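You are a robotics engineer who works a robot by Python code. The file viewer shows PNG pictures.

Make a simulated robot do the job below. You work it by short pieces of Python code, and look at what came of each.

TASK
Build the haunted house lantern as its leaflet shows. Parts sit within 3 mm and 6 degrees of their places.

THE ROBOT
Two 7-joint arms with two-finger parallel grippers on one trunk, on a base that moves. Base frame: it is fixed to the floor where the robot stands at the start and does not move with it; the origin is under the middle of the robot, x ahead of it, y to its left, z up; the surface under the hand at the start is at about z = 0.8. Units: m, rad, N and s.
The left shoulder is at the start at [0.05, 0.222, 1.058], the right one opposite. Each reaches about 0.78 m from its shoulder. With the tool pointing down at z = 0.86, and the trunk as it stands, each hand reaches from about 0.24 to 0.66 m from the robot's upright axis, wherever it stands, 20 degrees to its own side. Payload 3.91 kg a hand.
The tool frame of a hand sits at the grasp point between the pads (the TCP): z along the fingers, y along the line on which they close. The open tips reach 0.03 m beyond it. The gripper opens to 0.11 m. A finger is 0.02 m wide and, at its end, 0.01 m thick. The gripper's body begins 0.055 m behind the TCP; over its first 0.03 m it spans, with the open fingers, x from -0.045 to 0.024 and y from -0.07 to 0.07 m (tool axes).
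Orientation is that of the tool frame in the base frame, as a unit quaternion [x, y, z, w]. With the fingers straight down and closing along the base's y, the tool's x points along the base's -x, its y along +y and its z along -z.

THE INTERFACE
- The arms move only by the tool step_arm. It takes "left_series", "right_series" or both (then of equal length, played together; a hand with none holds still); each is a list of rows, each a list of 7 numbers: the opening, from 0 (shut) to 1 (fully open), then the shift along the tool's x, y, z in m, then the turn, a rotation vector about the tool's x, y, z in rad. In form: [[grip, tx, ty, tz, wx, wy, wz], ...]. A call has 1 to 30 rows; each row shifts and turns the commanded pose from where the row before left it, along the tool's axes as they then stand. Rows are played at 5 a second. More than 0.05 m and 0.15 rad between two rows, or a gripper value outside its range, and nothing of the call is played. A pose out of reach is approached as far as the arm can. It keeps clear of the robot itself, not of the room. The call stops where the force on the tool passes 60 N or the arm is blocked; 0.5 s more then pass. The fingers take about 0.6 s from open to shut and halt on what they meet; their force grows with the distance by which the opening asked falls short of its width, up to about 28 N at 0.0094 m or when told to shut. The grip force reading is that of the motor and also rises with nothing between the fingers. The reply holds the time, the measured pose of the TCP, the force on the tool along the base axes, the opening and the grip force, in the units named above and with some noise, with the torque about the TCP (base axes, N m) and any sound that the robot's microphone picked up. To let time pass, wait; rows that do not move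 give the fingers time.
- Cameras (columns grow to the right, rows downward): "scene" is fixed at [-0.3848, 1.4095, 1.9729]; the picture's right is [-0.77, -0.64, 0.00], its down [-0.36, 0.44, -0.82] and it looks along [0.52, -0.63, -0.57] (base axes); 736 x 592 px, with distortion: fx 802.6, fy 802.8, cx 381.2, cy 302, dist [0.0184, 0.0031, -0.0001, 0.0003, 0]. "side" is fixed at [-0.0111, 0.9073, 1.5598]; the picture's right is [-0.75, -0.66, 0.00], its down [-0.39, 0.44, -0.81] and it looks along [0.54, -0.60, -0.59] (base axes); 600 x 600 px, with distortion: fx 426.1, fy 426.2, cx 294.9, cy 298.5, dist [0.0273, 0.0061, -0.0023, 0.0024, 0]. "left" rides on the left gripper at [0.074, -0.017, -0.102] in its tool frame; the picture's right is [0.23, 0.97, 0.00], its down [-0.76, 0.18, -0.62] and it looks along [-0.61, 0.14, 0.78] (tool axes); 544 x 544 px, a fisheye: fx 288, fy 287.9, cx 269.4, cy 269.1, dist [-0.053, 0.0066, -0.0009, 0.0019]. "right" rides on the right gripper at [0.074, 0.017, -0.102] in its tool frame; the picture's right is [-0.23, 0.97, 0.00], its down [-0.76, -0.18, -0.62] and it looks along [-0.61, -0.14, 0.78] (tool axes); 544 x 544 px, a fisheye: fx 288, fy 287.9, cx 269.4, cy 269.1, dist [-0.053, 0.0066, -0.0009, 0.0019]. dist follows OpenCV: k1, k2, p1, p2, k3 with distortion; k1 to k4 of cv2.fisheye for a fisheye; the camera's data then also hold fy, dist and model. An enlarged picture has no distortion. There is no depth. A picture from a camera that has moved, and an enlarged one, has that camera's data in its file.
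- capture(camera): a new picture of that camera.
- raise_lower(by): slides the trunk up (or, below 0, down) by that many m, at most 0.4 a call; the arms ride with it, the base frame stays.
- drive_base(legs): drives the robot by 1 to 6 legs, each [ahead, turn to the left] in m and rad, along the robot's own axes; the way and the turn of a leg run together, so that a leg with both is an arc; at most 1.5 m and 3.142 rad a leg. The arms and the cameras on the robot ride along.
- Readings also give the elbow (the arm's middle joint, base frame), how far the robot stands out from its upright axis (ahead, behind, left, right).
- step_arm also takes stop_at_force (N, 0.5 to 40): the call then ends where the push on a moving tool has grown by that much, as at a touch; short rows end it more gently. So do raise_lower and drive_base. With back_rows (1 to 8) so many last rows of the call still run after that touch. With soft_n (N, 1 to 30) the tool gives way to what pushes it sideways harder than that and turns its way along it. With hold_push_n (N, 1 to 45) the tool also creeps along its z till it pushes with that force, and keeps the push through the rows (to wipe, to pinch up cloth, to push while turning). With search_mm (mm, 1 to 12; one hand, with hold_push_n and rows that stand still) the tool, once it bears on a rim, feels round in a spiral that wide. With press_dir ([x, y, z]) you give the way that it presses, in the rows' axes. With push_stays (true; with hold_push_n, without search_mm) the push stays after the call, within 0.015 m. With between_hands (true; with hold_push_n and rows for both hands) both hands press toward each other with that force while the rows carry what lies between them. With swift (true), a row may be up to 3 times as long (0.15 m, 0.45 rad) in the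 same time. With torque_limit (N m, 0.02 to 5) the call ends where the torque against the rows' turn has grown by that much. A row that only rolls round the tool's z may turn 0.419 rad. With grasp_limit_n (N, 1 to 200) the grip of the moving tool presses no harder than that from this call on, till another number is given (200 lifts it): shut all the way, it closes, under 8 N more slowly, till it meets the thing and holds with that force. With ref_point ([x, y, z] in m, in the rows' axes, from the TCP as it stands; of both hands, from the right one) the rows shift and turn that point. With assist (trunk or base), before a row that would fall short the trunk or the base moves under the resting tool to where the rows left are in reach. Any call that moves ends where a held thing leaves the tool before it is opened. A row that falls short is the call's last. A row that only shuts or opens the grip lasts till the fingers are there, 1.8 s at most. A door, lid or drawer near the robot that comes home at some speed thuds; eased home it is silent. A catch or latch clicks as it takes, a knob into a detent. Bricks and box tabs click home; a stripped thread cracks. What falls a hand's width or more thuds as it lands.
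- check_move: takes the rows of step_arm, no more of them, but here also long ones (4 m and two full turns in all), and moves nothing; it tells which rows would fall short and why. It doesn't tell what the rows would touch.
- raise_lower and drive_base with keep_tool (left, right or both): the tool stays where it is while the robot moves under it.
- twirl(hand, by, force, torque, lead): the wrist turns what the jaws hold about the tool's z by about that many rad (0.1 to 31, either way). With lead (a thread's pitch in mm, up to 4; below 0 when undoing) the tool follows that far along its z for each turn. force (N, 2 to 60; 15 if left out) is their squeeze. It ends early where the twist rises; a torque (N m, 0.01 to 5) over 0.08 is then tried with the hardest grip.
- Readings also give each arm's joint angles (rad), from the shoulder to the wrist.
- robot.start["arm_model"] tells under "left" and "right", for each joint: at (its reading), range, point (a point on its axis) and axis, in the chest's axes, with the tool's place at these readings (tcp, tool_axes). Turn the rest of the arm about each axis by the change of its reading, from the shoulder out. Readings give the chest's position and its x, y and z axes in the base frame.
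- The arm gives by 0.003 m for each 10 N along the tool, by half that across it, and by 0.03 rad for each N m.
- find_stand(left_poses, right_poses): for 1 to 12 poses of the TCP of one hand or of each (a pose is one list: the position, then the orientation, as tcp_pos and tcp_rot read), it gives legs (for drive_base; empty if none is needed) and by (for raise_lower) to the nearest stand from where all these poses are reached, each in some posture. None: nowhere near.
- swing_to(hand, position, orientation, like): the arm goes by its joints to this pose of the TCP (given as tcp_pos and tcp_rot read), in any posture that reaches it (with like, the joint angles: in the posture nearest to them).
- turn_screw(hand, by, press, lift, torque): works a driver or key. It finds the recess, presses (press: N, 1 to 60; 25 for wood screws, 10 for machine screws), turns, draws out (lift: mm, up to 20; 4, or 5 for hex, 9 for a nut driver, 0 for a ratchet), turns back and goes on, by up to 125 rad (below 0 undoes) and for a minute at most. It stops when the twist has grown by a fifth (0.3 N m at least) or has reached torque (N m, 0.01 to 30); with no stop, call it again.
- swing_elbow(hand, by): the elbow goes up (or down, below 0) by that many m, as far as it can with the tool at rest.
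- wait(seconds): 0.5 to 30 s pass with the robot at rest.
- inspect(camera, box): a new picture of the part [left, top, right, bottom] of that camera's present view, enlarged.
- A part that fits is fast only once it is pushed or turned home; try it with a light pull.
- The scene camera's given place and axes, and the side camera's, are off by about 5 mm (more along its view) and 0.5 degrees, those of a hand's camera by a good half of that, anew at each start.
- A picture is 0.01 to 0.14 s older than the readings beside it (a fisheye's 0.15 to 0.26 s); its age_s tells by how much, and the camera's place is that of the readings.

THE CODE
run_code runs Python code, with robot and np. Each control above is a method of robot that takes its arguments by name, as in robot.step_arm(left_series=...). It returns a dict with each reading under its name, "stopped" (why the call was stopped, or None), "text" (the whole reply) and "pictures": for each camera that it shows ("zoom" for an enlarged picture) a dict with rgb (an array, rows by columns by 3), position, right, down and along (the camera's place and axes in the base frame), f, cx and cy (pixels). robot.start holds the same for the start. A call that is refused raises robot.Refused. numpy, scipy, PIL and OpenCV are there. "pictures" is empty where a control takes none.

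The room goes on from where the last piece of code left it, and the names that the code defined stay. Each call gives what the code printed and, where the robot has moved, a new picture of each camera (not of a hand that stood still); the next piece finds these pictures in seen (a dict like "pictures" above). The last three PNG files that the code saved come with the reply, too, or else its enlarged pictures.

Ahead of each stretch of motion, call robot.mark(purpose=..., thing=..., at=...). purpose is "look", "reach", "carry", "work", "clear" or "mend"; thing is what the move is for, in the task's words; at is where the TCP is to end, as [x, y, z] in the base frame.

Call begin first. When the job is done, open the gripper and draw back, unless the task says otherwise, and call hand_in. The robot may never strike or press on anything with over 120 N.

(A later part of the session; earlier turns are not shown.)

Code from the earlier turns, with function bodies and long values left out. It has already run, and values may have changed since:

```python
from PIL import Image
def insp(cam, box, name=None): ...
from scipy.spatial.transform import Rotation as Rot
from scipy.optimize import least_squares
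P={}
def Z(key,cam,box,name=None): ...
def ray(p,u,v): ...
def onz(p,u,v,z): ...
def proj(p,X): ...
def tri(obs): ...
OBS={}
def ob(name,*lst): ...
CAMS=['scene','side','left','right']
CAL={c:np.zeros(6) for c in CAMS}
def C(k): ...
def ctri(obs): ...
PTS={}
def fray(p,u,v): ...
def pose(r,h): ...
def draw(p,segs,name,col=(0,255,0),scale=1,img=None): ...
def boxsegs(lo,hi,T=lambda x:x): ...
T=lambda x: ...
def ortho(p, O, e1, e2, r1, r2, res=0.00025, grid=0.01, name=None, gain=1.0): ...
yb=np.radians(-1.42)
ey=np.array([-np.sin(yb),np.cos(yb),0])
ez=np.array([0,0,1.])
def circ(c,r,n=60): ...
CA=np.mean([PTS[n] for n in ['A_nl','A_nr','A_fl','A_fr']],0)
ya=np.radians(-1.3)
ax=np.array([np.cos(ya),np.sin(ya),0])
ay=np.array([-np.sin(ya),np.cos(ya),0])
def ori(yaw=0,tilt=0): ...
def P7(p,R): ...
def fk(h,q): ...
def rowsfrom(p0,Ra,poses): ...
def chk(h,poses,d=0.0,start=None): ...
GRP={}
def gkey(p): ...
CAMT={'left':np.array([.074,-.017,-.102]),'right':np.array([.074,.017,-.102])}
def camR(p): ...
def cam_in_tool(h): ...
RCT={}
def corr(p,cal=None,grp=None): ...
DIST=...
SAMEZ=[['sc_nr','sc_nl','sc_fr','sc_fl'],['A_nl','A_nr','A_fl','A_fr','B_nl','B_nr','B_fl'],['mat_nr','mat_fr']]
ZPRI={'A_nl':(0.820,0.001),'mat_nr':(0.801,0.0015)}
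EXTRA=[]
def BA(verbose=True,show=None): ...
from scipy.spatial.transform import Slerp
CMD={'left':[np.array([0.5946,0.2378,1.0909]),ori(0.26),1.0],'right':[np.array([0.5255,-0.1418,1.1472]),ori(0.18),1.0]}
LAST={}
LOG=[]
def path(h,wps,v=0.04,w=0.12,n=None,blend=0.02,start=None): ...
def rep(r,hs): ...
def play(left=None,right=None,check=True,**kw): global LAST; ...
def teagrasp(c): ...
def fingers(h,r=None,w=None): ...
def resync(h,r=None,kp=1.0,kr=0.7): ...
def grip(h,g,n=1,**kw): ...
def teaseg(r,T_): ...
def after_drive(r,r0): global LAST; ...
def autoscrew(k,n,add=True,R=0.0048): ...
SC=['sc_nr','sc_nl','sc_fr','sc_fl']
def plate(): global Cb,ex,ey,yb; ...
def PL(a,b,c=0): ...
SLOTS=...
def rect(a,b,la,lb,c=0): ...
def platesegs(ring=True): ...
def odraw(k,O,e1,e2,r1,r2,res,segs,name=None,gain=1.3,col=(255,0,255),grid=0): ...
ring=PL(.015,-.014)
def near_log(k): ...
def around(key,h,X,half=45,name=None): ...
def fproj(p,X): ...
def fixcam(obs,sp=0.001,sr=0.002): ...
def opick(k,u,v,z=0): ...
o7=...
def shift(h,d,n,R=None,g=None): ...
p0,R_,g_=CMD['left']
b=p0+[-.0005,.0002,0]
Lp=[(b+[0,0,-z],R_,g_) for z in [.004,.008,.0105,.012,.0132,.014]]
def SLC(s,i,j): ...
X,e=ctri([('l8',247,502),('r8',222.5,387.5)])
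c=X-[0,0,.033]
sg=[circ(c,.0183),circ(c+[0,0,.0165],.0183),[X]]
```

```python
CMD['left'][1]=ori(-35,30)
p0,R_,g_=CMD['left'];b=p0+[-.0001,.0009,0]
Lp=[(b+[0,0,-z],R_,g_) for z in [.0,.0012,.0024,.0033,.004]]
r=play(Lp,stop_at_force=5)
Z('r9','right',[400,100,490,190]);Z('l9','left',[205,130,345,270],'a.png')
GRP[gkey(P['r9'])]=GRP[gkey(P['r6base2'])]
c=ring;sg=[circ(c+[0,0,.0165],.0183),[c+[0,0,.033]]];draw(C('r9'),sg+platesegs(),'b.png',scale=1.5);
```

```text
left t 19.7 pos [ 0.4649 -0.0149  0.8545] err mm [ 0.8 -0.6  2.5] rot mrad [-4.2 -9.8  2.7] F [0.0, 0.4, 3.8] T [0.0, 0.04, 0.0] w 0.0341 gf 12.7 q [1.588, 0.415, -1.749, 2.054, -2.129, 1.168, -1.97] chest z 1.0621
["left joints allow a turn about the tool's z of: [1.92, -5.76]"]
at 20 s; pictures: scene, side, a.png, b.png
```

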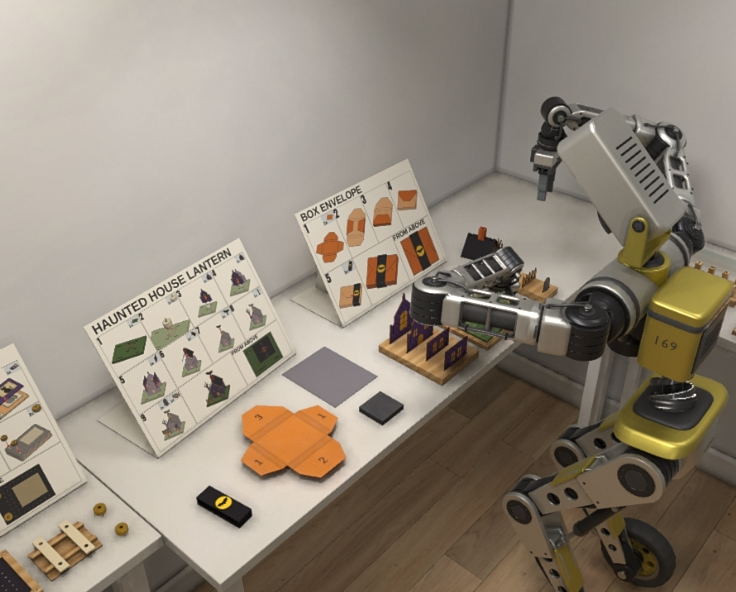

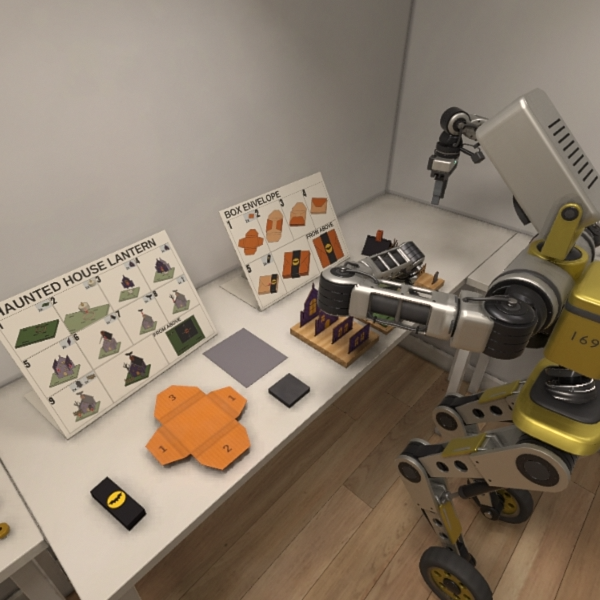

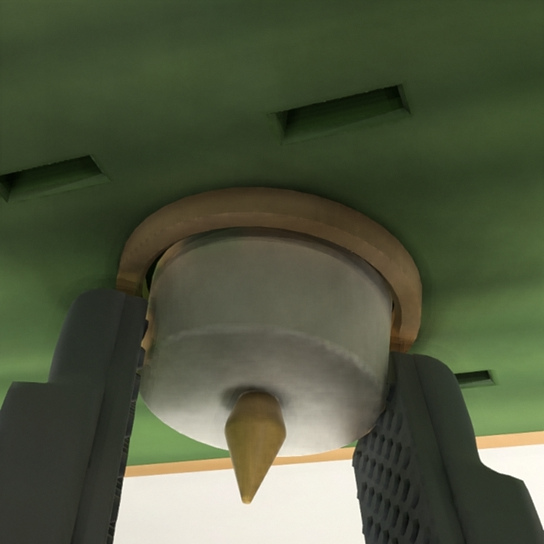

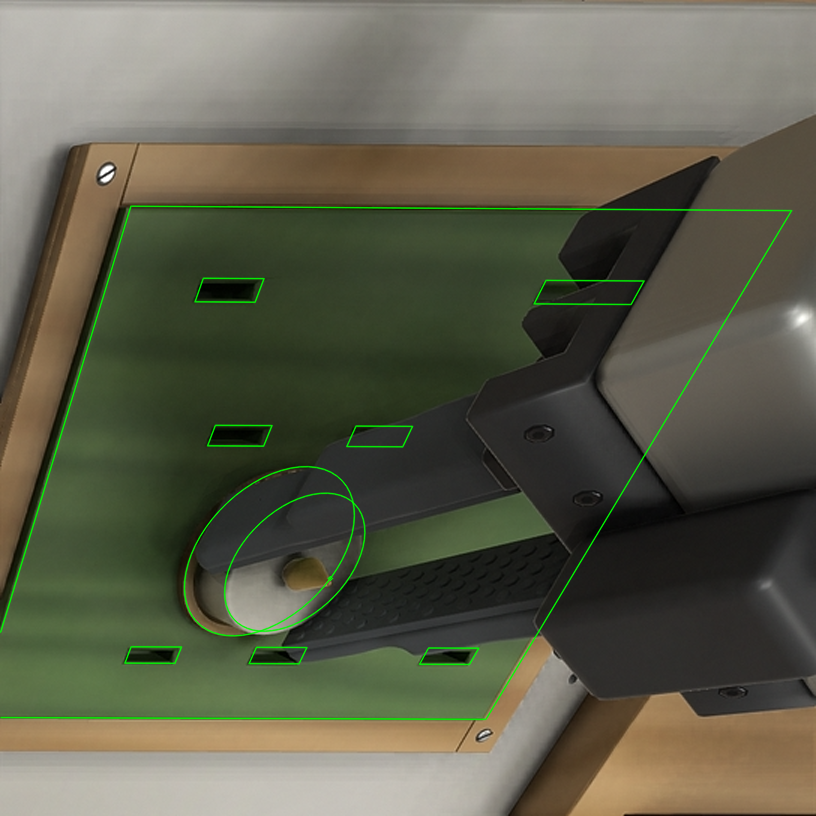

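```python
def rackA():
    global CA,ya,ax,ay
    va=PTS['A_nl']-PTS['A_nr']+PTS['A_fl']-PTS['A_fr'];vb=PTS['A_fl']-PTS['A_nl']+PTS['A_fr']-PTS['A_nr']
    ya=(np.arctan2(-va[0],va[1])*.35+np.arctan2(vb[1],vb[0])*.65);CA=np.mean([PTS[n] for n in ['A_nl','A_nr','A_fl','A_fr']],0)
    ax=np.array([np.cos(ya),np.sin(ya),0]);ay=np.array([-np.sin(ya),np.cos(ya),0]);print(CA,np.degrees(ya),[((PTS[n]-CA)@ax,(PTS[n]-CA)@ay) for n in['finB','finF']])
rackA()
robot.mark(purpose='clear',thing='tealight',at=list(CMD['left'][0]+[0,0,.05]))
r=grip('left',0.5)
gB=CA+ax*.078;gB[2]=0.905;R=ori(90+np.degrees(ya))
robot.mark(purpose='reach',thing='back wall',at=list(gB))
p0=CMD['left'][0]
Lp=path('left',[(p0+[-.008,.005,.05],None,.5),([.49,.06,.995],ori(25,12),.4),(gB+[0,0,.10],R,.27),(gB,R,.27)],v=0.04,w=0.135,blend=0.015);print(len(Lp))
r=play(Lp)
```

```text
[0.4804 0.1935 0.8203] -1.299488638586512 [(np.float64(0.0783097940678058), np.float64(5.5483269408847774e-05)), (np.float64(0.026261493129937225), np.float64(0.0002868971601621331))]
left t 21.4 pos [ 0.464  -0.0151  0.8521] err mm [-0.1 -0.8  0.1] rot mrad [-3.2 -8.1  0.7] F [-0.5, 0.0, -0.1] T [-0.01, 0.0, 0.03] w 0.0553 gf 0.0 q [1.588, 0.414, -1.749, 2.056, -2.131, 1.169, -1.967] chest z 1.062
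["left joints allow a turn about the tool's z of: [1.92, -5.76]"]
23
left t 26.3 pos [0.5569 0.1916 0.9076] err mm [-1.5 -0.1  2.6] rot mrad [1.4 1.4 0.1] F [-0.4, -0.6, -0.1] T [0.02, -0.01, -0.01] w 0.0306 gf 0.1 q [1.679, 0.672, -1.616, 1.518, -1.489, 1.599, -0.749] chest z 1.0619
["left joints allow a turn about the tool's z of: [2.269, -3.665]"]
at 26 s; pictures: scene, left, side
```

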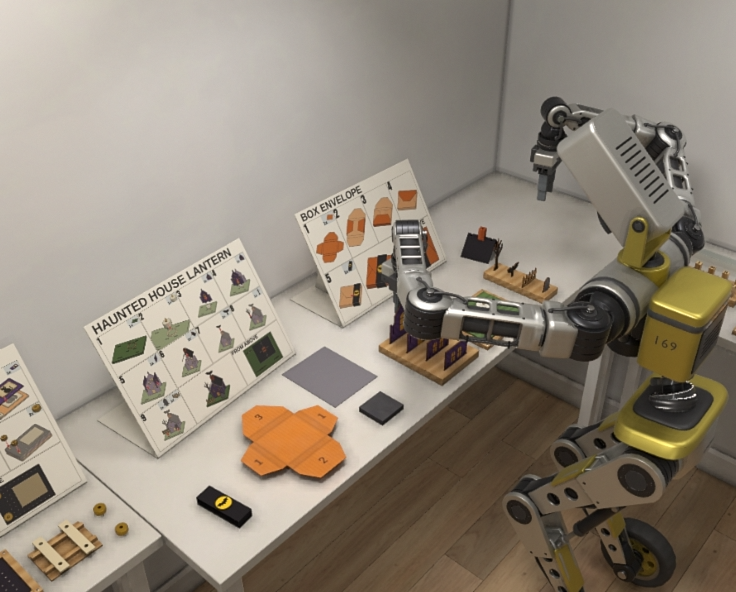

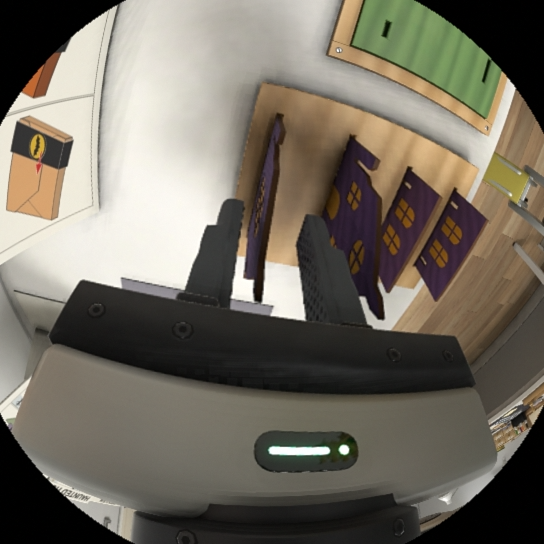

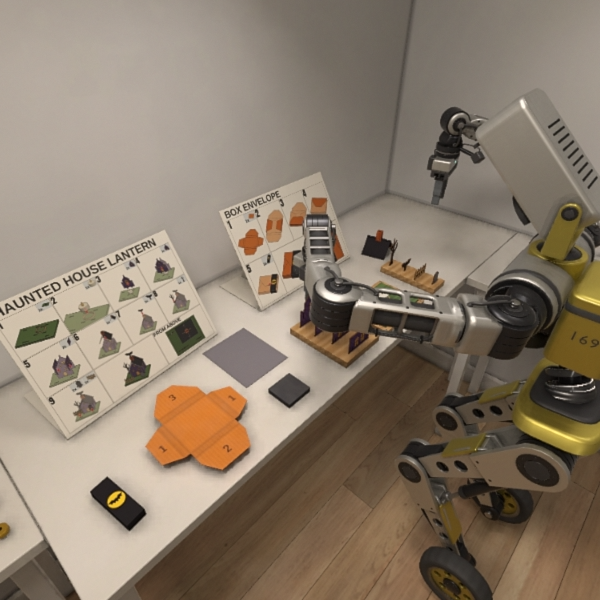

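```python
def toolpose(k):
    p=P[k];h=p['cam'];q=corr(p,cal={h:np.zeros(6)});R=camR(q)@RCT[h].T;return q['position']-R@CAMT[h],Rot.from_matrix(R)
def fingk(k,w):
    p,R=toolpose(k);T=lambda x:R.apply(x)+p
    return boxsegs([-.01,w/2,0],[.01,w/2+.01,.03],T)+boxsegs([-.01,-w/2-.01,0],[.01,-w/2,.03],T)
half=[(.048,.020),(.048,.0735),(.042,.0735),(.0392,.070),(.0392,.043),(.0358,.043),(.0358,.070),(.033,.076),(.033,.091),(.0035,.123),(.0035,.131),(.001,.140)]
GAB=np.array(half+[(-a,b) for a,b in half[::-1]])
def sheet(prof,O,e,n,up=ez,t=.003,close=False):
    prof=np.array(prof);A=O+prof[:,:1]*e+prof[:,1:]*up
    if close: A=np.vstack([A,A[:1]])
    return [A+n*t/2,A-n*t/2]
Z('l10','left',[165,70,385,320]);Z('r10','right',[400,100,544,244],'b.png')
OB=(CA+ax*.078)*[1,1,0]+[0,0,.8003]
draw(C('l10'),fingk('l10',.0306)+sheet(GAB,OB,ay,ax)+[[PTS[n]] for n in['A_fr','A_fl','finB']],'a.png',scale=1.8)
print(toolpose('l10')[0],LAST['left_tcp_pos'])
```

```text
[0.5565 0.1906 0.9083] [0.5569, 0.1916, 0.9076]
at 26 s; pictures: b.png, a.png
```

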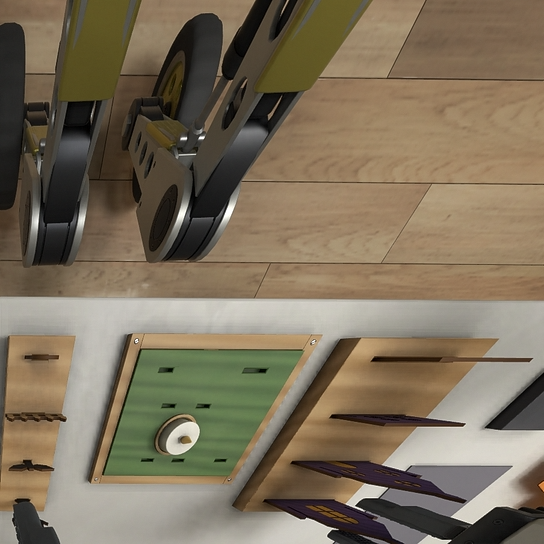

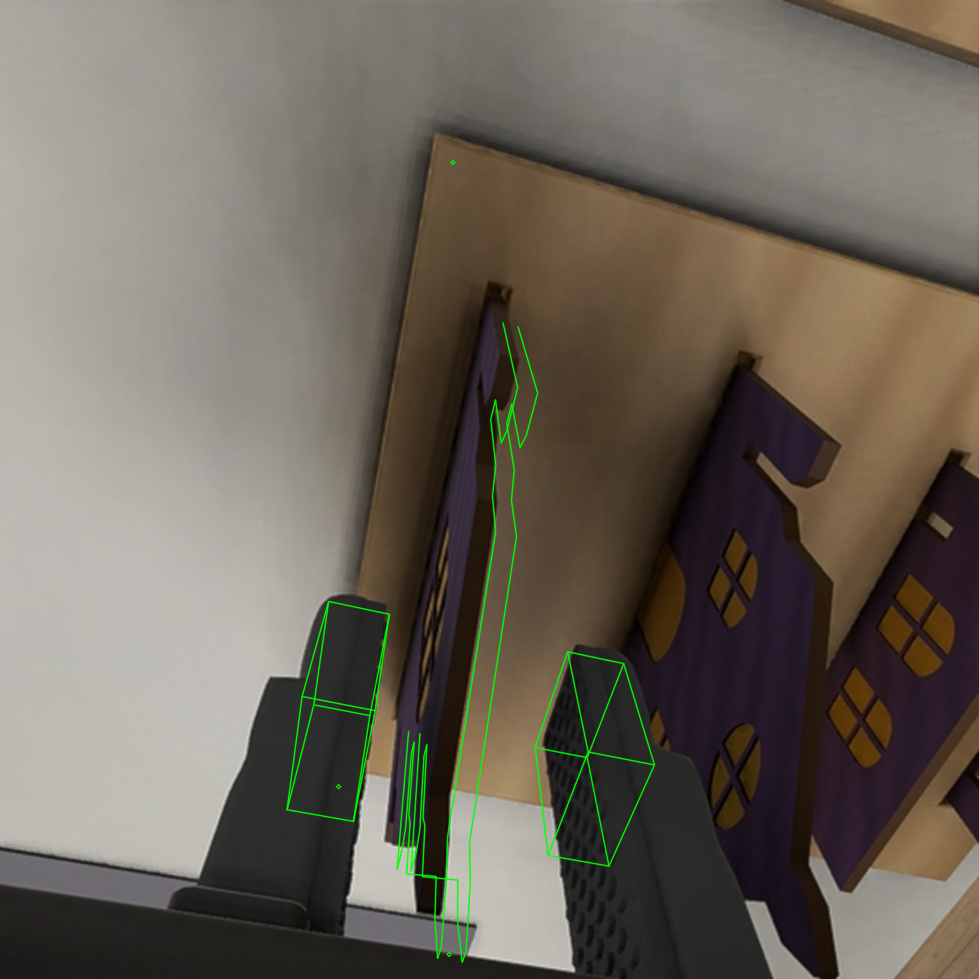

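```python
Z('l10a','left',[315,25,365,75]);Z('l10b','left',[455,105,505,180]);Z('l10c','left',[240,250,400,330],'b.png')
ims=[draw(C(k),[[PTS[n]] for n in ['sc_fl','sc_nl','A_nr']],None) for k in ['l10a','l10b']]
Image.fromarray(np.hstack(ims)).save('a.png')
```

```text
at 26 s; pictures: b.png, a.png
```

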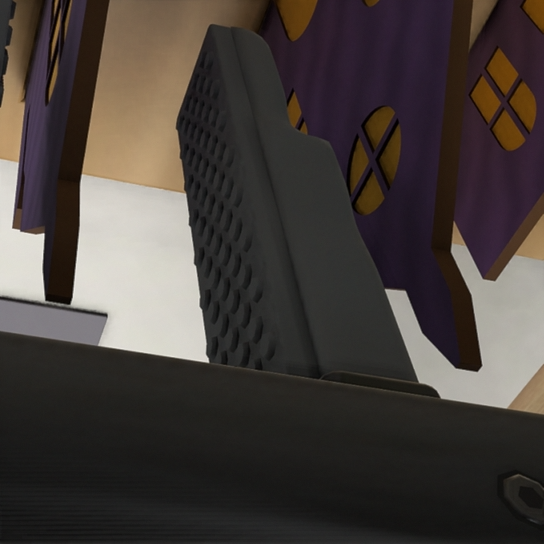

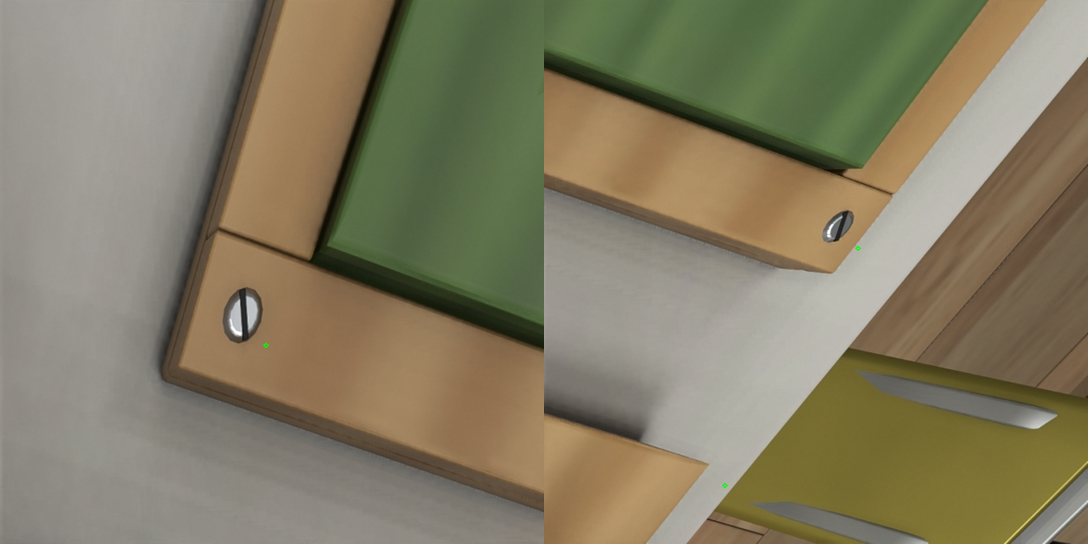

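```python
ob('sc_fl',('l10a',243,315),('l7b',262,300));ob('sc_nr',('l7a',347,331));ob('sc_nl',('l10b',294,227));ob('A_nr',('l10b',165,464))
ob('A_fr',('l10',437/1.8,135/1.8));ob('finB',('l10c',58,301));ob('finF',('l10c',467,369));ob('mat_nr',('l10c',107,314))
OBS['E_bl']=[o for o in OBS['E_bl'] if o[0]!='d0L']
import inspect as _i
GS=np.array([.0008,.0008,.0008,.0017,.0017,.0017])
def BA(verbose=True,show=None):
    names=list(OBS);ni={n:i for i,n in enumerate(names)}
    X0=[PTS[n] if n in PTS else ctri(OBS[n])[0] for n in names]
    keys=sorted({k for n in names for k,_,_ in OBS[n]});ki={k:i for i,k in enumerate(keys)}
    gs=list(dict.fromkeys(gkey(P[k]) for k in P if k in ki and gkey(P[k])));gi={g:i for i,g in enumerate(gs)}
    x0=np.concatenate([CAL[c] for c in CAMS]+[GRP.get(g,np.zeros(6)) for g in gs]+X0);n0=24+6*len(gs)
    KR=np.array([camR(P[k]) for k in keys]);KO=np.array([P[k]['position'] for k in keys],float)
    KT=np.array([KO[i]-(KR[i]@RCT[P[k]['cam']].T@CAMT[P[k]['cam']] if gkey(P[k]) else 0) for i,k in enumerate(keys)])
    KC=np.array([CAMS.index(P[k]['cam']) for k in keys]);KG=np.array([gi.get(gkey(P[k]),len(gs)) for k in keys])
    ok=np.array([ki[k] for n in names for k,_,_ in OBS[n]]);on=np.array([ni[n] for n in names for _ in OBS[n]])
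    od=np.array([[(u-P[k]['cx'])/P[k]['f'],(v-P[k]['cy'])/P[k]['f'],1] for n in names for k,u,v in OBS[n]]);od/=np.linalg.norm(od,axis=1)[:,None]
    sg=np.array([0.0003 if gkey(P[k]) else 0.0004 for n in names for k,u,v in OBS[n]])
    sc=np.array([[.003,.003,.008,.006,.006,.006]]*2+[[.002,.002,.003,.0035,.0035,.0035]]*2)
    def f(x,rep=False):
        cal=x[:24].reshape(4,6);g=np.vstack([x[24:n0].reshape(-1,6),np.zeros(6)]);X=x[n0:].reshape(-1,3)
        Rg=Rot.from_rotvec(g[:,3:]).as_matrix()[KG];o=KT+g[KG,:3]+np.einsum('kij,kj->ki',Rg,KO-KT);R=Rg@KR
        o=o+np.einsum('kij,kj->ki',R,cal[KC,:3]);R=R@Rot.from_rotvec(cal[:,3:]).as_matrix()[KC]
        d=np.einsum('kij,kj->ki',R[ok],od);w=X[on]-o[ok];w=w-d*np.sum(w*d,1)[:,None]
        if rep: return np.linalg.norm(w,axis=1)*1000
        e=np.linalg.norm(w,axis=1)/sg;wt=1/np.sqrt(np.sqrt(1+(e/2.5)**2))
        r=[(cal/sc).ravel(),(g[:-1]/GS).ravel(),(w*(wt/sg)[:,None]).ravel()]
        r.append([(np.linalg.norm(X[ni[a]]-X[ni[b]])-D)/.00015 for a,b,D in DIST])
        for L in SAMEZ:
            z=X[[ni[a] for a in L],2];r.append((z-z.mean())/.0001)
        r.append([(X[ni[n],2]-z)/s for n,(z,s) in ZPRI.items()])
        for fn in EXTRA: r.append(np.atleast_1d(fn(lambda n:X[ni[n]],cal)))
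        return np.concatenate(r)
    s=least_squares(f,x0,x_scale=0.001,method='lm')
    for i,c in enumerate(CAMS): CAL[c]=s.x[6*i:6*i+6]
    for g,i in gi.items(): GRP[g]=s.x[24+6*i:30+6*i]
    for i,n in enumerate(names): PTS[n]=s.x[n0+3*i:n0+3*i+3]
    e=f(s.x,True);cov=np.linalg.inv(s.jac.T@s.jac);sd=np.sqrt(np.diag(cov))*1000
    for i,n in enumerate(names):
        if (show and n in show) or e[on==i].max()>1.25: print(n,PTS[n],np.round(sd[n0+3*i:n0+3*i+3],1),np.round(e[on==i],1))
    for i,c in enumerate(CAMS): print(c,np.round(CAL[c][:3]*1000,2),np.round(np.degrees(CAL[c][3:]),2),'sd',np.round(sd[6*i:6*i+3],1))
    if verbose:
        for g in gs: print(g[0],np.array(g[1:4]),np.round(GRP[g]*1000,1))
BA(show=SC+['finB','finF','A_fr','A_nr']);plate();rackA()
OB=(CA+ax*.078)*[1,1,0]+[0,0,CA[2]-.02]
draw(C('l10'),fingk('l10',.0306)+sheet(GAB,OB,ay,ax)+[[PTS[n]] for n in['A_fr','A_fl','finB']],'a.png',scale=1.8)
tp,tR=toolpose('l10');print(tp,LAST['left_tcp_pos'],(tp-OB)@ax,(tp-OB)@ay,(tR*ori(90+np.degrees(ya)).inv()).as_rotvec())
```

```text
sc_nr [ 0.3843 -0.0959  0.8124] [0.7 0.6 0.7] [0.1 0.2 0.  0.2 0.2 0.3 0.  0.1 0.  0.2]
sc_nl [0.3889 0.0871 0.8124] [0.6 0.6 0.7] [0.2 0.3 0.1 0.1 0.1 0.1 0.2 0.2]
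sc_fr [ 0.5272 -0.0994  0.8124] [0.7 0.6 0.7] [0.1 0.3 0.  0.1 0.1 0.2 0.3]
sc_fl [0.5318 0.0835 0.8124] [0.6 0.6 0.7] [0.5 0.1 0.2 0.3 0.1 0.1 0.3 0.2]
A_nr [0.3867 0.1258 0.82  ] [0.6 0.6 0.7] [0.8 0.1 0.3 0.8 0.3 0.1]
A_fr [0.5756 0.1214 0.8201] [0.6 0.6 0.7] [0.6 0.4 0.2 0.6 0.3]
finB [0.561  0.1916 0.94  ] [0.6 0.6 0.7] [0.5 0.5 0.3 0.9 0.2 0.1]
finF [0.5091 0.1931 0.9398] [0.6 0.6 0.7] [0.6 0.4 0.4 0.3 0.1]
scene [-1.31 -2.67 -3.3 ] [ 0.22 -0.01 -0.  ] sd [2.1 1.9 2.1]
side [2.48 3.82 3.86] [ 0.13 -0.16 -0.04] sd [1.4 1.4 1.4]
left [-1.11  1.28  1.14] [0.   0.06 0.18] sd [0.6 0.7 0.7]
right [0.25 2.02 0.78] [ 0.33 -0.07  0.06] sd [0.8 0.9 1. ]
right [ 0.3033 -0.1262  1.2475] [ 0.6  0.1 -0.3  0.6  1.3  0. ]
left [0.3732 0.219  1.1926] [ 1.  -0.5 -0.4  0.6 -0.2 -0.3]
left [0.5205 0.2197 1.193 ] [-0.2  0.5 -0.6  0.2  0.9  0.2]
right [ 0.4521 -0.1254  1.2467] [-0.9  0.1  0.7 -0.3 -0.3  0.4]
left [0.6723 0.3013 0.9518] [-0.1 -0.4 -0.2 -0.1  0.1 -0.1]
right [ 0.4835 -0.2642  1.1698] [ 0.7 -0.3 -0.3 -0.5  0.4 -0.7]
left [0.7053 0.3013 0.8877] [ 0.1  0.1  0.2  0.   0.  -0. ]
left [0.4717 0.281  1.0602] [-0.2  0.2 -0.9 -0.1  0.6 -0.5]
right [ 0.3933 -0.2645  1.1706] [-0.   0.3  0.1  0.4  0.1 -0.1]
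left [0.3609 0.0365 0.9172] [-0.2 -0.6 -1.4 -0.1 -0.1 -0.7]
left [0.5722 0.1163 1.0103] [-0.6  0.7  3.1  1.1  0.7  0.8]
plate [ 0.458  -0.0062  0.8124] -1.4369714595308711
[0.4829 0.1934 0.82  ] -1.2936418781657943 [(np.float64(0.0781248477986943), np.float64(-6.97652457858758e-05)), (np.float64(0.026200875115821066), np.float64(0.0002399887963764985))]
[0.5559 0.1913 0.9114] [0.5569, 0.1916, 0.9076] -0.004941272200265738 -0.0005065447494984133 [0.0008 0.0023 0.0034]
at 26 s; pictures: a.png
```

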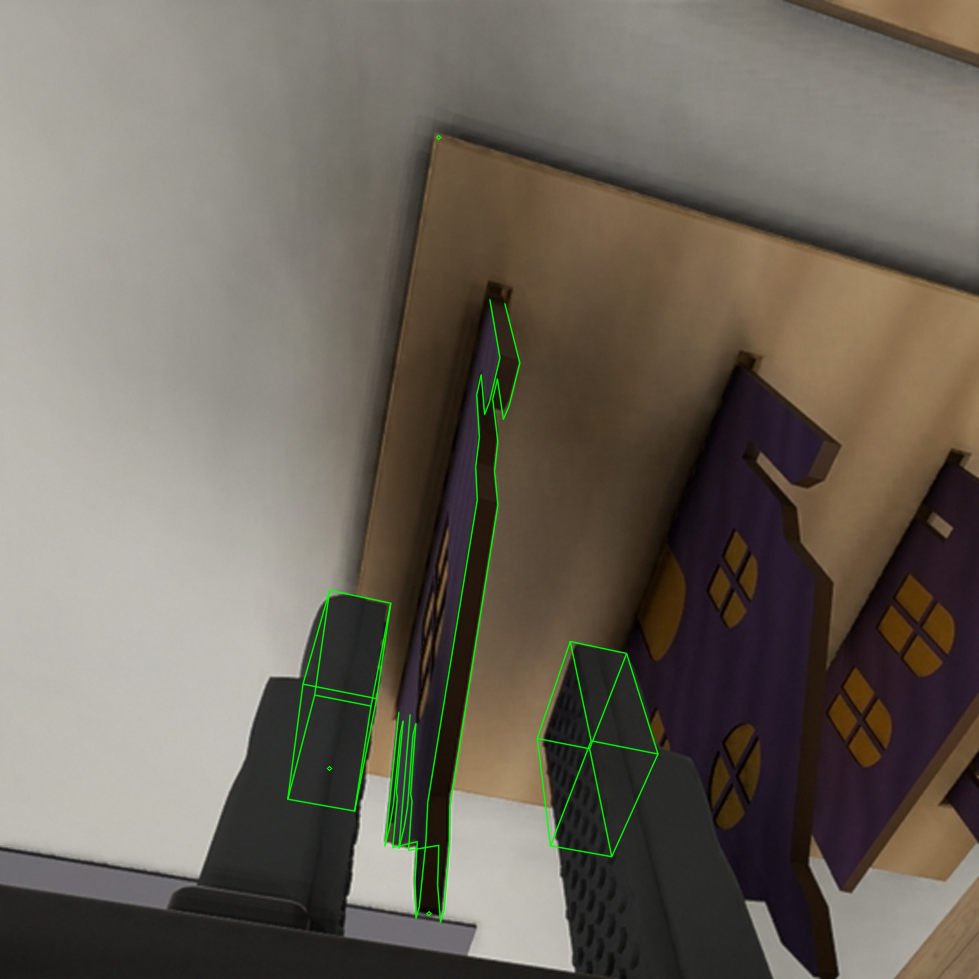

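```python
r=robot.wait(seconds=0.5);LAST=r;LOG.append(r);rep(r,['left'])
Z('l11','left',[165,70,385,320])
print(P['l11']['position'],P['l10']['position'])
a=P['l10']['rgb'].astype(float);b=P['l11']['rgb'].astype(float)
Image.fromarray(np.hstack([np.dstack([a.mean(2),b.mean(2),b.mean(2)]),np.clip(abs(a-b)*4,0,255)]).astype(np.uint8)).save('a.png')
```

```text
left t 26.8 pos [0.5569 0.1916 0.9075] err mm [-1.5 -0.1  2.5] rot mrad [1.4 1.4 0.1] F [-0.8, -0.3, 0.2] T [0.03, -0.02, 0.01] w 0.0306 gf 0.1 q [1.679, 0.672, -1.614, 1.518, -1.489, 1.599, -0.749] chest z 1.0619
[0.5721 0.1163 1.0103] [0.5722 0.1163 1.0103]
at 27 s; pictures: scene, side, a.png
```

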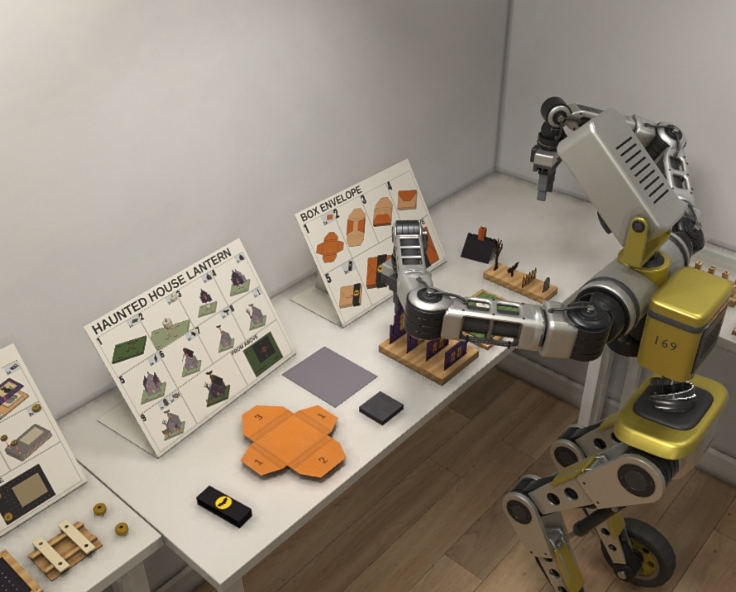

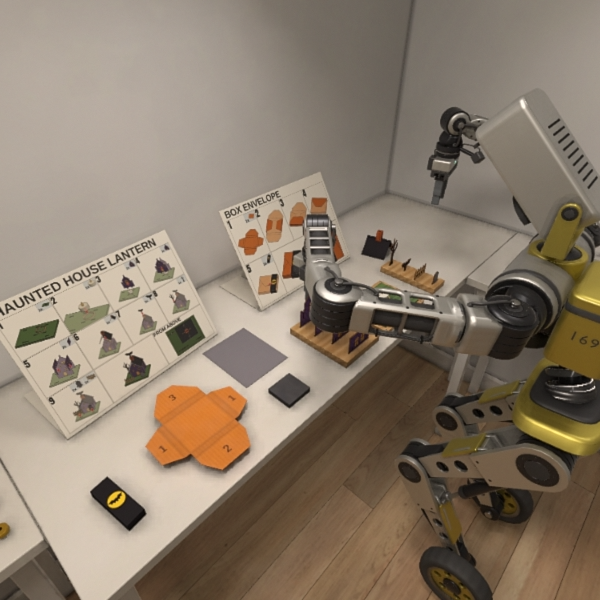

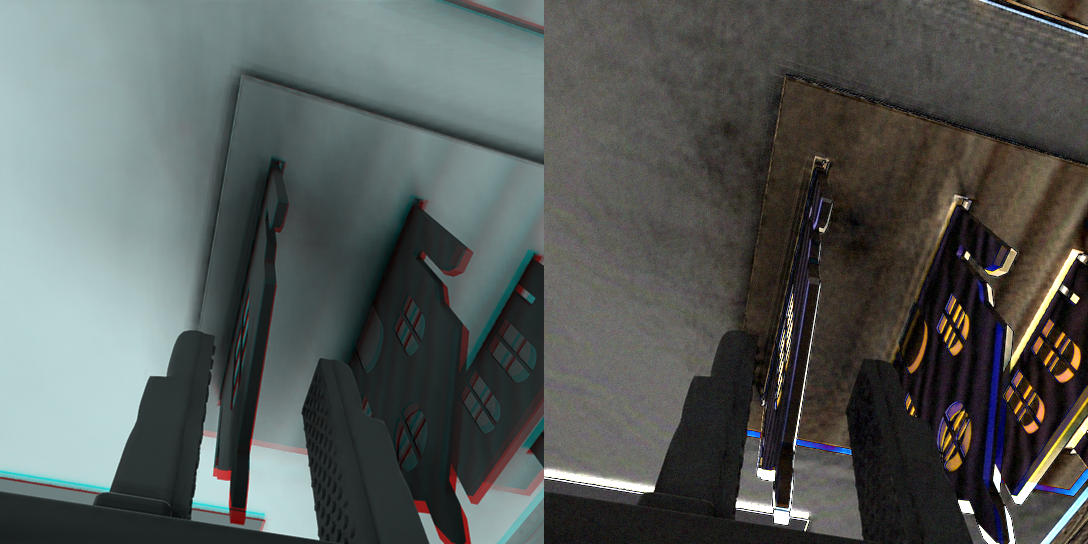

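```python
Z('l11a','left',[315,25,365,75]);Z('l11b','left',[455,105,505,180]);Z('l11c','left',[240,250,400,330],'b.png')
ims=[P[k]['rgb'] for k in ['l11a','l11b']]
Image.fromarray(np.hstack(ims)).save('a.png');Image.fromarray(P['l11']['rgb']).save('c.png')
```

```text
at 27 s; pictures: b.png, a.png, c.png
```

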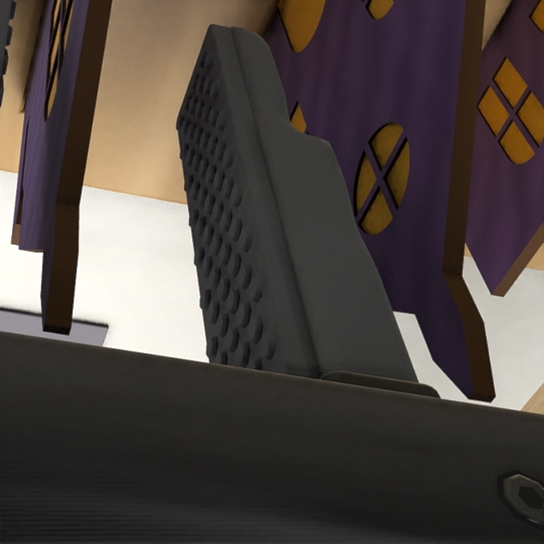

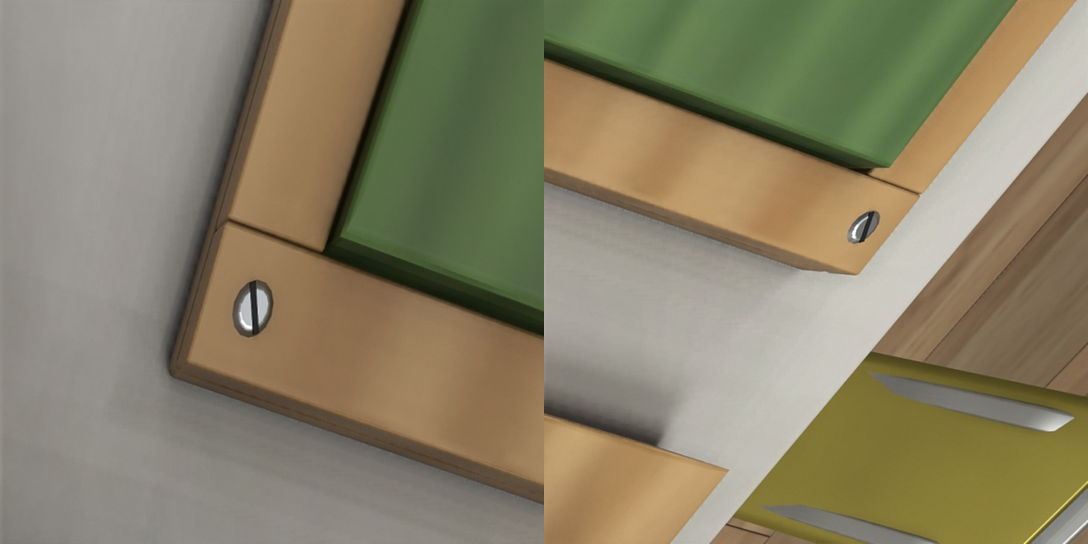

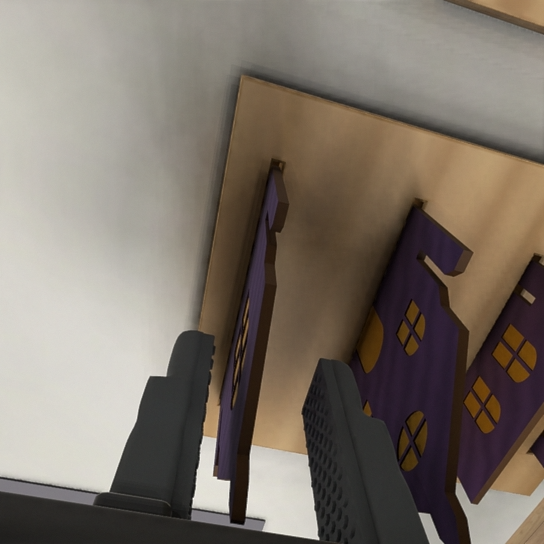

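```python
ob('sc_fl',('l11a',253,308));ob('sc_nl',('l11b',319.5,227.5));ob('A_nr',('l11b',185,470))
ob('A_fr',('l11',241,75.5));ob('finB',('l11c',56.5,332));ob('finF',('l11c',482,400));ob('mat_nr',('l11c',108,325))
LOOSE={gkey(P[k]) for k in ['l2tea','l3tea','l7','l10','r2base']}
src=_i.getsource(BA) if False else None
_GS0=np.array([.0007,.0007,.0007,.0017,.0017,.0017])
def setGS():
    global GS
    names=list(OBS);keys={k for n in names for k,_,_ in OBS[n]}
    gs=list(dict.fromkeys(gkey(P[k]) for k in P if k in keys and gkey(P[k])))
    GS=np.array([_GS0*([5,5,5,2,2,2] if g in LOOSE else 1) for g in gs])
def BA2(**k): setGS();BA(**k);plate();rackA()
BA2(show=SC+['finB','finF','A_fr','A_nr'])
OB=(CA+ax*.078)*[1,1,0]+[0,0,CA[2]-.02]
draw(C('l11'),fingk('l11',.0306)+sheet(GAB,OB,ay,ax)+[[PTS[n]] for n in['A_fr','A_fl','finB']],'a.png',scale=1.8)
tp,tR=toolpose('l11');print(tp,LAST['left_tcp_pos'],(tp-OB)@ax,(tp-OB)@ay,(tR*ori(90+np.degrees(ya)).inv()).as_rotvec())
```

```text
sc_nr [ 0.3843 -0.0959  0.8125] [0.7 0.6 0.7] [0.1 0.2 0.  0.1 0.2 0.2 0.  0.1 0.1 0. ]
sc_nl [0.389  0.0871 0.8125] [0.6 0.6 0.7] [0.3 0.3 0.1 0.  0.1 0.1 0.2 0.1 0.1]
sc_fr [ 0.5273 -0.0995  0.8125] [0.7 0.6 0.7] [0.2 0.3 0.  0.1 0.1 0.2 0.2]
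sc_fl [0.532  0.0834 0.8125] [0.6 0.6 0.7] [0.5 0.1 0.2 0.3 0.2 0.1 0.2 0.  0.2]
A_nr [0.3868 0.1258 0.8201] [0.6 0.6 0.7] [0.8 0.2 0.5 0.8 0.4 0.1 0.2]
A_fr [0.576  0.1214 0.8202] [0.6 0.6 0.7] [0.7 0.5 0.3 0.4 0.2 0.5]
finB [0.561  0.1917 0.9403] [0.6 0.6 0.7] [0.5 0.5 0.2 1.  0.1 0.  0. ]
finF [0.5089 0.193  0.9402] [0.6 0.6 0.7] [0.5 0.4 0.5 0.4 0.  0.1]
E_tr [ 0.8412 -0.1754  1.0667] [5.3 6.7 3.5] [1.3 1.3]
scene [-1.55 -2.44 -2.61] [ 0.24 -0.    0.02] sd [2.1 1.9 2.2]
side [2.39 3.88 4.24] [ 0.14 -0.15 -0.02] sd [1.4 1.4 1.4]
left [-0.8   0.92  1.93] [-0.02 -0.01  0.16] sd [0.6 0.7 0.7]
right [0.39 1.74 0.26] [ 0.28 -0.07  0.08] sd [0.9 1.  1. ]
right [ 0.3033 -0.1262  1.2475] [ 0.6  0.  -0.5  0.4  1.  -0.3]
left [0.3732 0.219  1.1926] [ 0.8 -0.5  0.2  0.7 -0.4 -0.6]
left [0.5205 0.2197 1.193 ] [-0.2  0.3  0.   0.3  1.2  0.1]
right [ 0.4521 -0.1254  1.2467] [-0.7 -0.1  0.6 -0.6 -0.3  0.1]
left [0.6723 0.3013 0.9518] [ 0.  -0.8 -0.1 -0.1 -0.  -0. ]
right [ 0.4835 -0.2642  1.1698] [ 1.9 -0.7 -0.9  0.   3.4 -0.4]
left [0.7053 0.3013 0.8877] [ 0.1  0.7  0.5  0.   0.  -0. ]
left [0.4717 0.281  1.0602] [-0.4 -0.1 -0.5 -0.1  0.8 -0.4]
right [ 0.3933 -0.2645  1.1706] [ 0.2  0.1  0.1  0.3 -0.2 -0.2]
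left [0.3609 0.0365 0.9172] [-0.6 -0.6 -1.   0.6 -0.5 -0.9]
left [0.5722 0.1163 1.0103] [-0.3  0.2  4.7  2.  -0.1  1.2]
left [0.5721 0.1163 1.0103] [-0.2  0.2 -0.1  1.  -0.3  0.3]
plate [ 0.4582 -0.0062  0.8125] -1.4674633739888123
[0.4831 0.1933 0.8202] -1.312939949175516 [(np.float64(0.0778810891283287), np.float64(0.00016113976294478824)), (np.float64(0.025838438974310974), np.float64(0.0003119296432679865))]
[0.5563 0.1908 0.9081] [0.5569, 0.1916, 0.9075] -0.004798662676423335 -0.0008294094868906421 [0.0006 0.001  0.0027]
at 27 s; pictures: a.png
```

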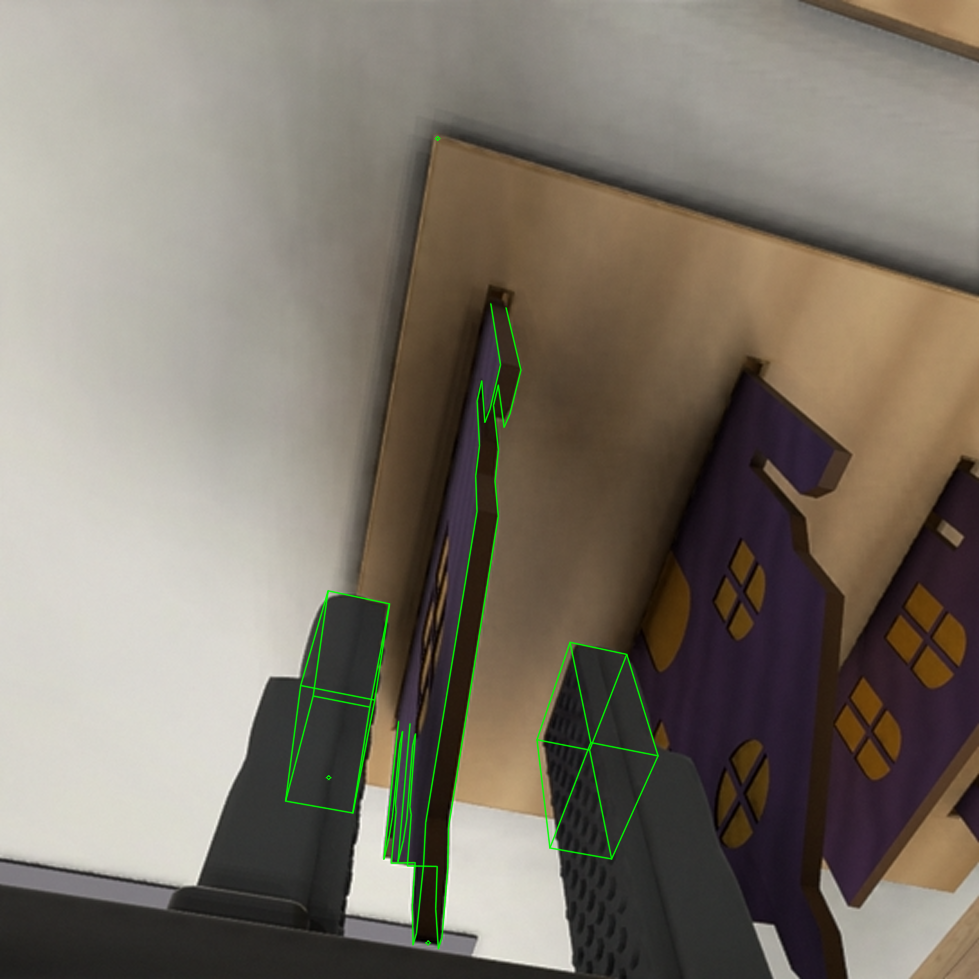

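```python
CMD['left'][0]=tp.copy()
def hold(h,n=1): return [tuple(CMD[h])]*n
p0,R_,g_=CMD['left'];b=p0+ax*.0048+ay*.0008-[0,0,.002]
r=play([(p0+(b-p0)*.6,R_,.22),(b,R_,.16),(b,R_,.12)],check=False)
r=grip('left',0.0,grasp_limit_n=200)
Z('l12','left',[165,70,385,320])
draw(C('l12'),fingk('l12',.003)+sheet(GAB,OB,ay,ax)+[[PTS[n]] for n in['A_fr','A_fl','finB']],'a.png',scale=1.8)
tp,tR=toolpose('l12');print(tp,(tp-OB)@ax,(tp-OB)@ay,(tR*ori(90+np.degrees(ya)).inv()).as_rotvec())
```

```text
left t 27.6 pos [0.5623 0.1922 0.9027] err mm [ 1.2  0.7 -3.4] rot mrad [1.4 1.4 0.1] F [-0.6, 0.5, 0.3] T [-0.01, 0.02, -0.01] w 0.0135 gf 0.0 q [1.67, 0.661, -1.618, 1.491, -1.494, 1.592, -0.766] chest z 1.0619
["left joints allow a turn about the tool's z of: [2.094, -3.665]"]
left t 28.2 pos [0.5623 0.1922 0.9028] err mm [ 1.2  0.7 -3.3] rot mrad [1.4 1.4 0.1] F [-1.4, -0.4, 0.5] T [-0.02, 0.06, -0.02] w 0.0025 gf 27.4 q [1.67, 0.661, -1.618, 1.489, -1.492, 1.593, -0.768] chest z 1.0619
["left joints allow a turn about the tool's z of: [2.094, -3.665]"]
[0.5613 0.1923 0.904 ] 0.00017544075450650433 0.0007404437627871145 [-0.0005  0.0025  0.0023]
at 28 s; pictures: scene, left, side, a.png
```

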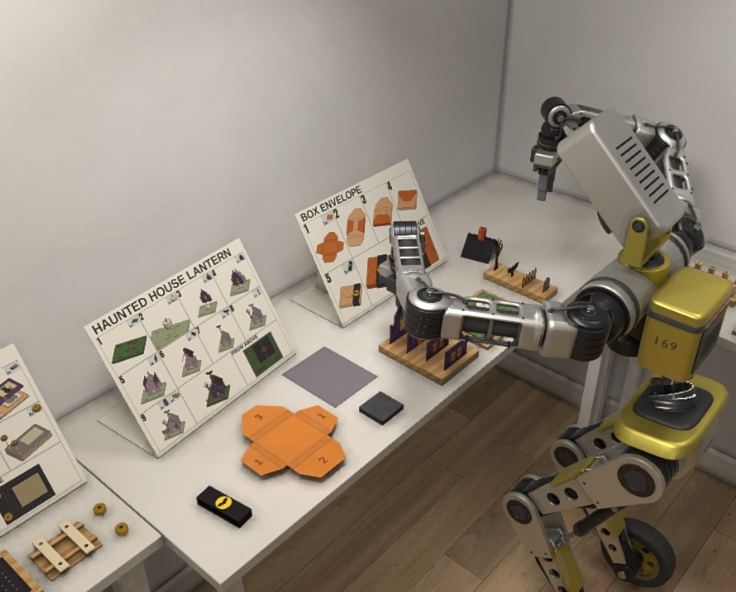

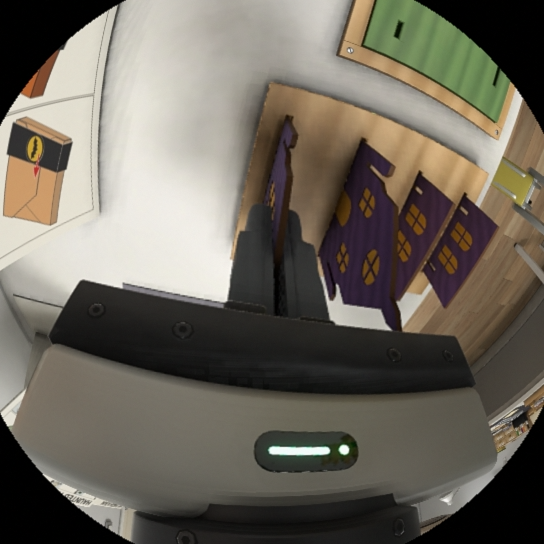

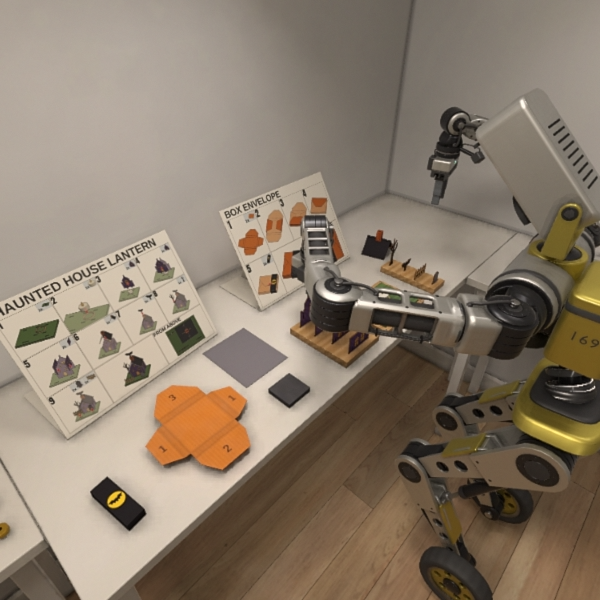

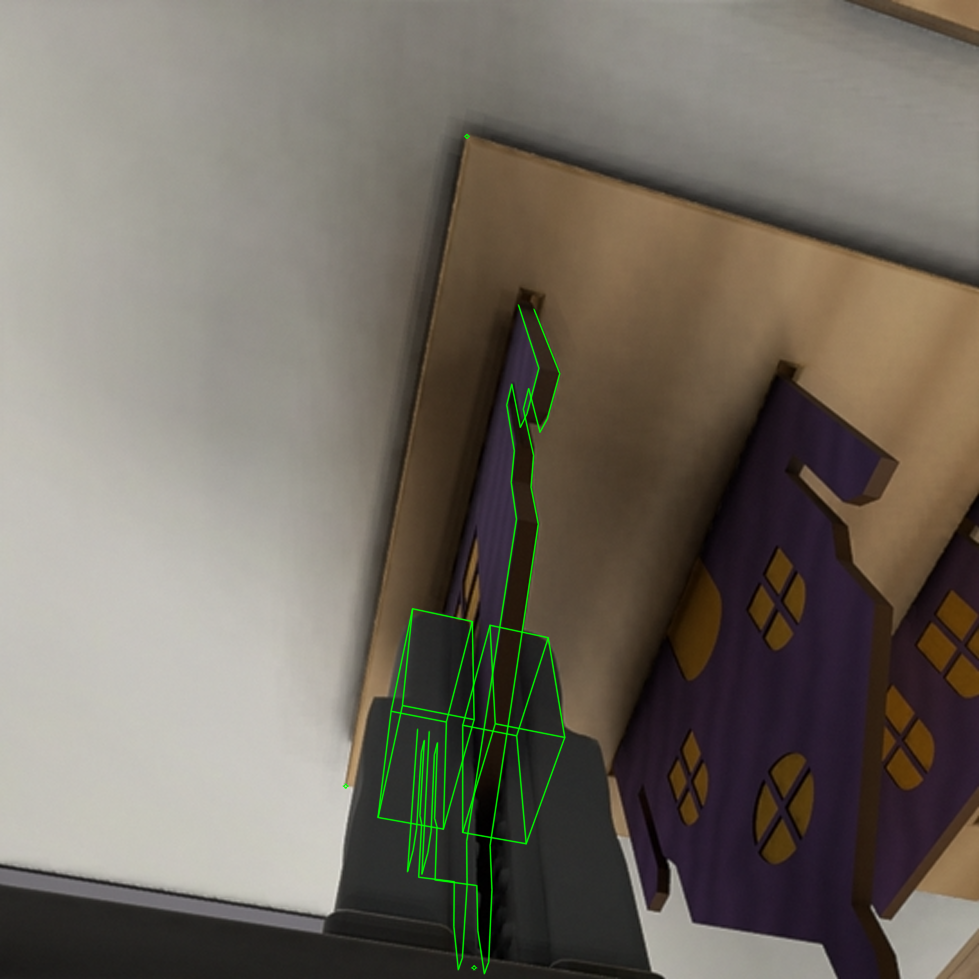

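```python
class Held:
    def __init__(s,k,O,e,n,up=ez,flat=True):
        tp,tR=toolpose(k);s.O=tR.inv().apply(O-tp);s.e=tR.inv().apply(e);s.up=tR.inv().apply(up);s.n=tR.inv().apply(n)
        if flat:
            s.O[1]=0;s.e[1]=0;s.up[1]=0;s.e/=np.linalg.norm(s.e);s.up/=np.linalg.norm(s.up);s.n=np.array([0,np.sign(s.n[1]),0.])
    def world(s,k=None,tpR=None):
        tp,tR=tpR or toolpose(k);return tp+tR.apply(s.O),tR.apply(s.e),tR.apply(s.n),tR.apply(s.up)
    def tool_for(s,O,e,up=ez):
        R,_=Rot.align_vectors([e,up],[s.e,s.up]);return O-R.apply(s.O),R
WB=Held('l12',OB,ay,ax);print(WB.O,WB.e,WB.up)
CMD['left'][0]=tp.copy()
tgt,_=WB.tool_for(PL(.045,-.014,0),ey);R=Rot.from_euler('z',yb-ya)*CMD['left'][1];print(tgt)
robot.mark(purpose='carry',thing='back wall',at=list(tgt-[0,0,.016]))
p0=CMD['left'][0]
Lp=path('left',[(p0+[0,0,.048],),(p0+[-.003,-.11,.055],),(tgt+[0,0,.035],R),(tgt+[0,0,.002],R)],v=0.03,blend=0.01);print(len(Lp))
r=play(Lp+Lp[-1:])
Z('l13','left',[200,60,380,240]);Z('r13','right',[410,125,500,215])
O,e,n,u=WB.world('l13')
draw(C('l13'),sheet(GAB,O,e,n,u)+platesegs(),'a.png',scale=1.6);draw(C('r13'),sheet(GAB,O,e,n,u)+platesegs(),'b.png',scale=1.6);
```

```text
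[0.0007 0.     0.1038] [-1.      0.     -0.0006] [ 0.0006  0.     -1.    ]
[ 0.5028 -0.0206  0.9198]
13
left t 31.2 pos [ 0.5035 -0.0202  0.9208] err mm [ 0.7  0.4 -1. ] rot mrad [1.4 1.4 2.7] F [0.2, -0.5, 0.1] T [0.01, 0.01, -0.03] w 0.0025 gf 28.0 q [1.731, 0.15, -1.616, 1.426, -1.412, 1.573, -0.323] chest z 1.0594
["left joints allow a turn about the tool's z of: [2.618, -3.316]"]
at 31 s; pictures: scene, left, side, a.png, b.png
```

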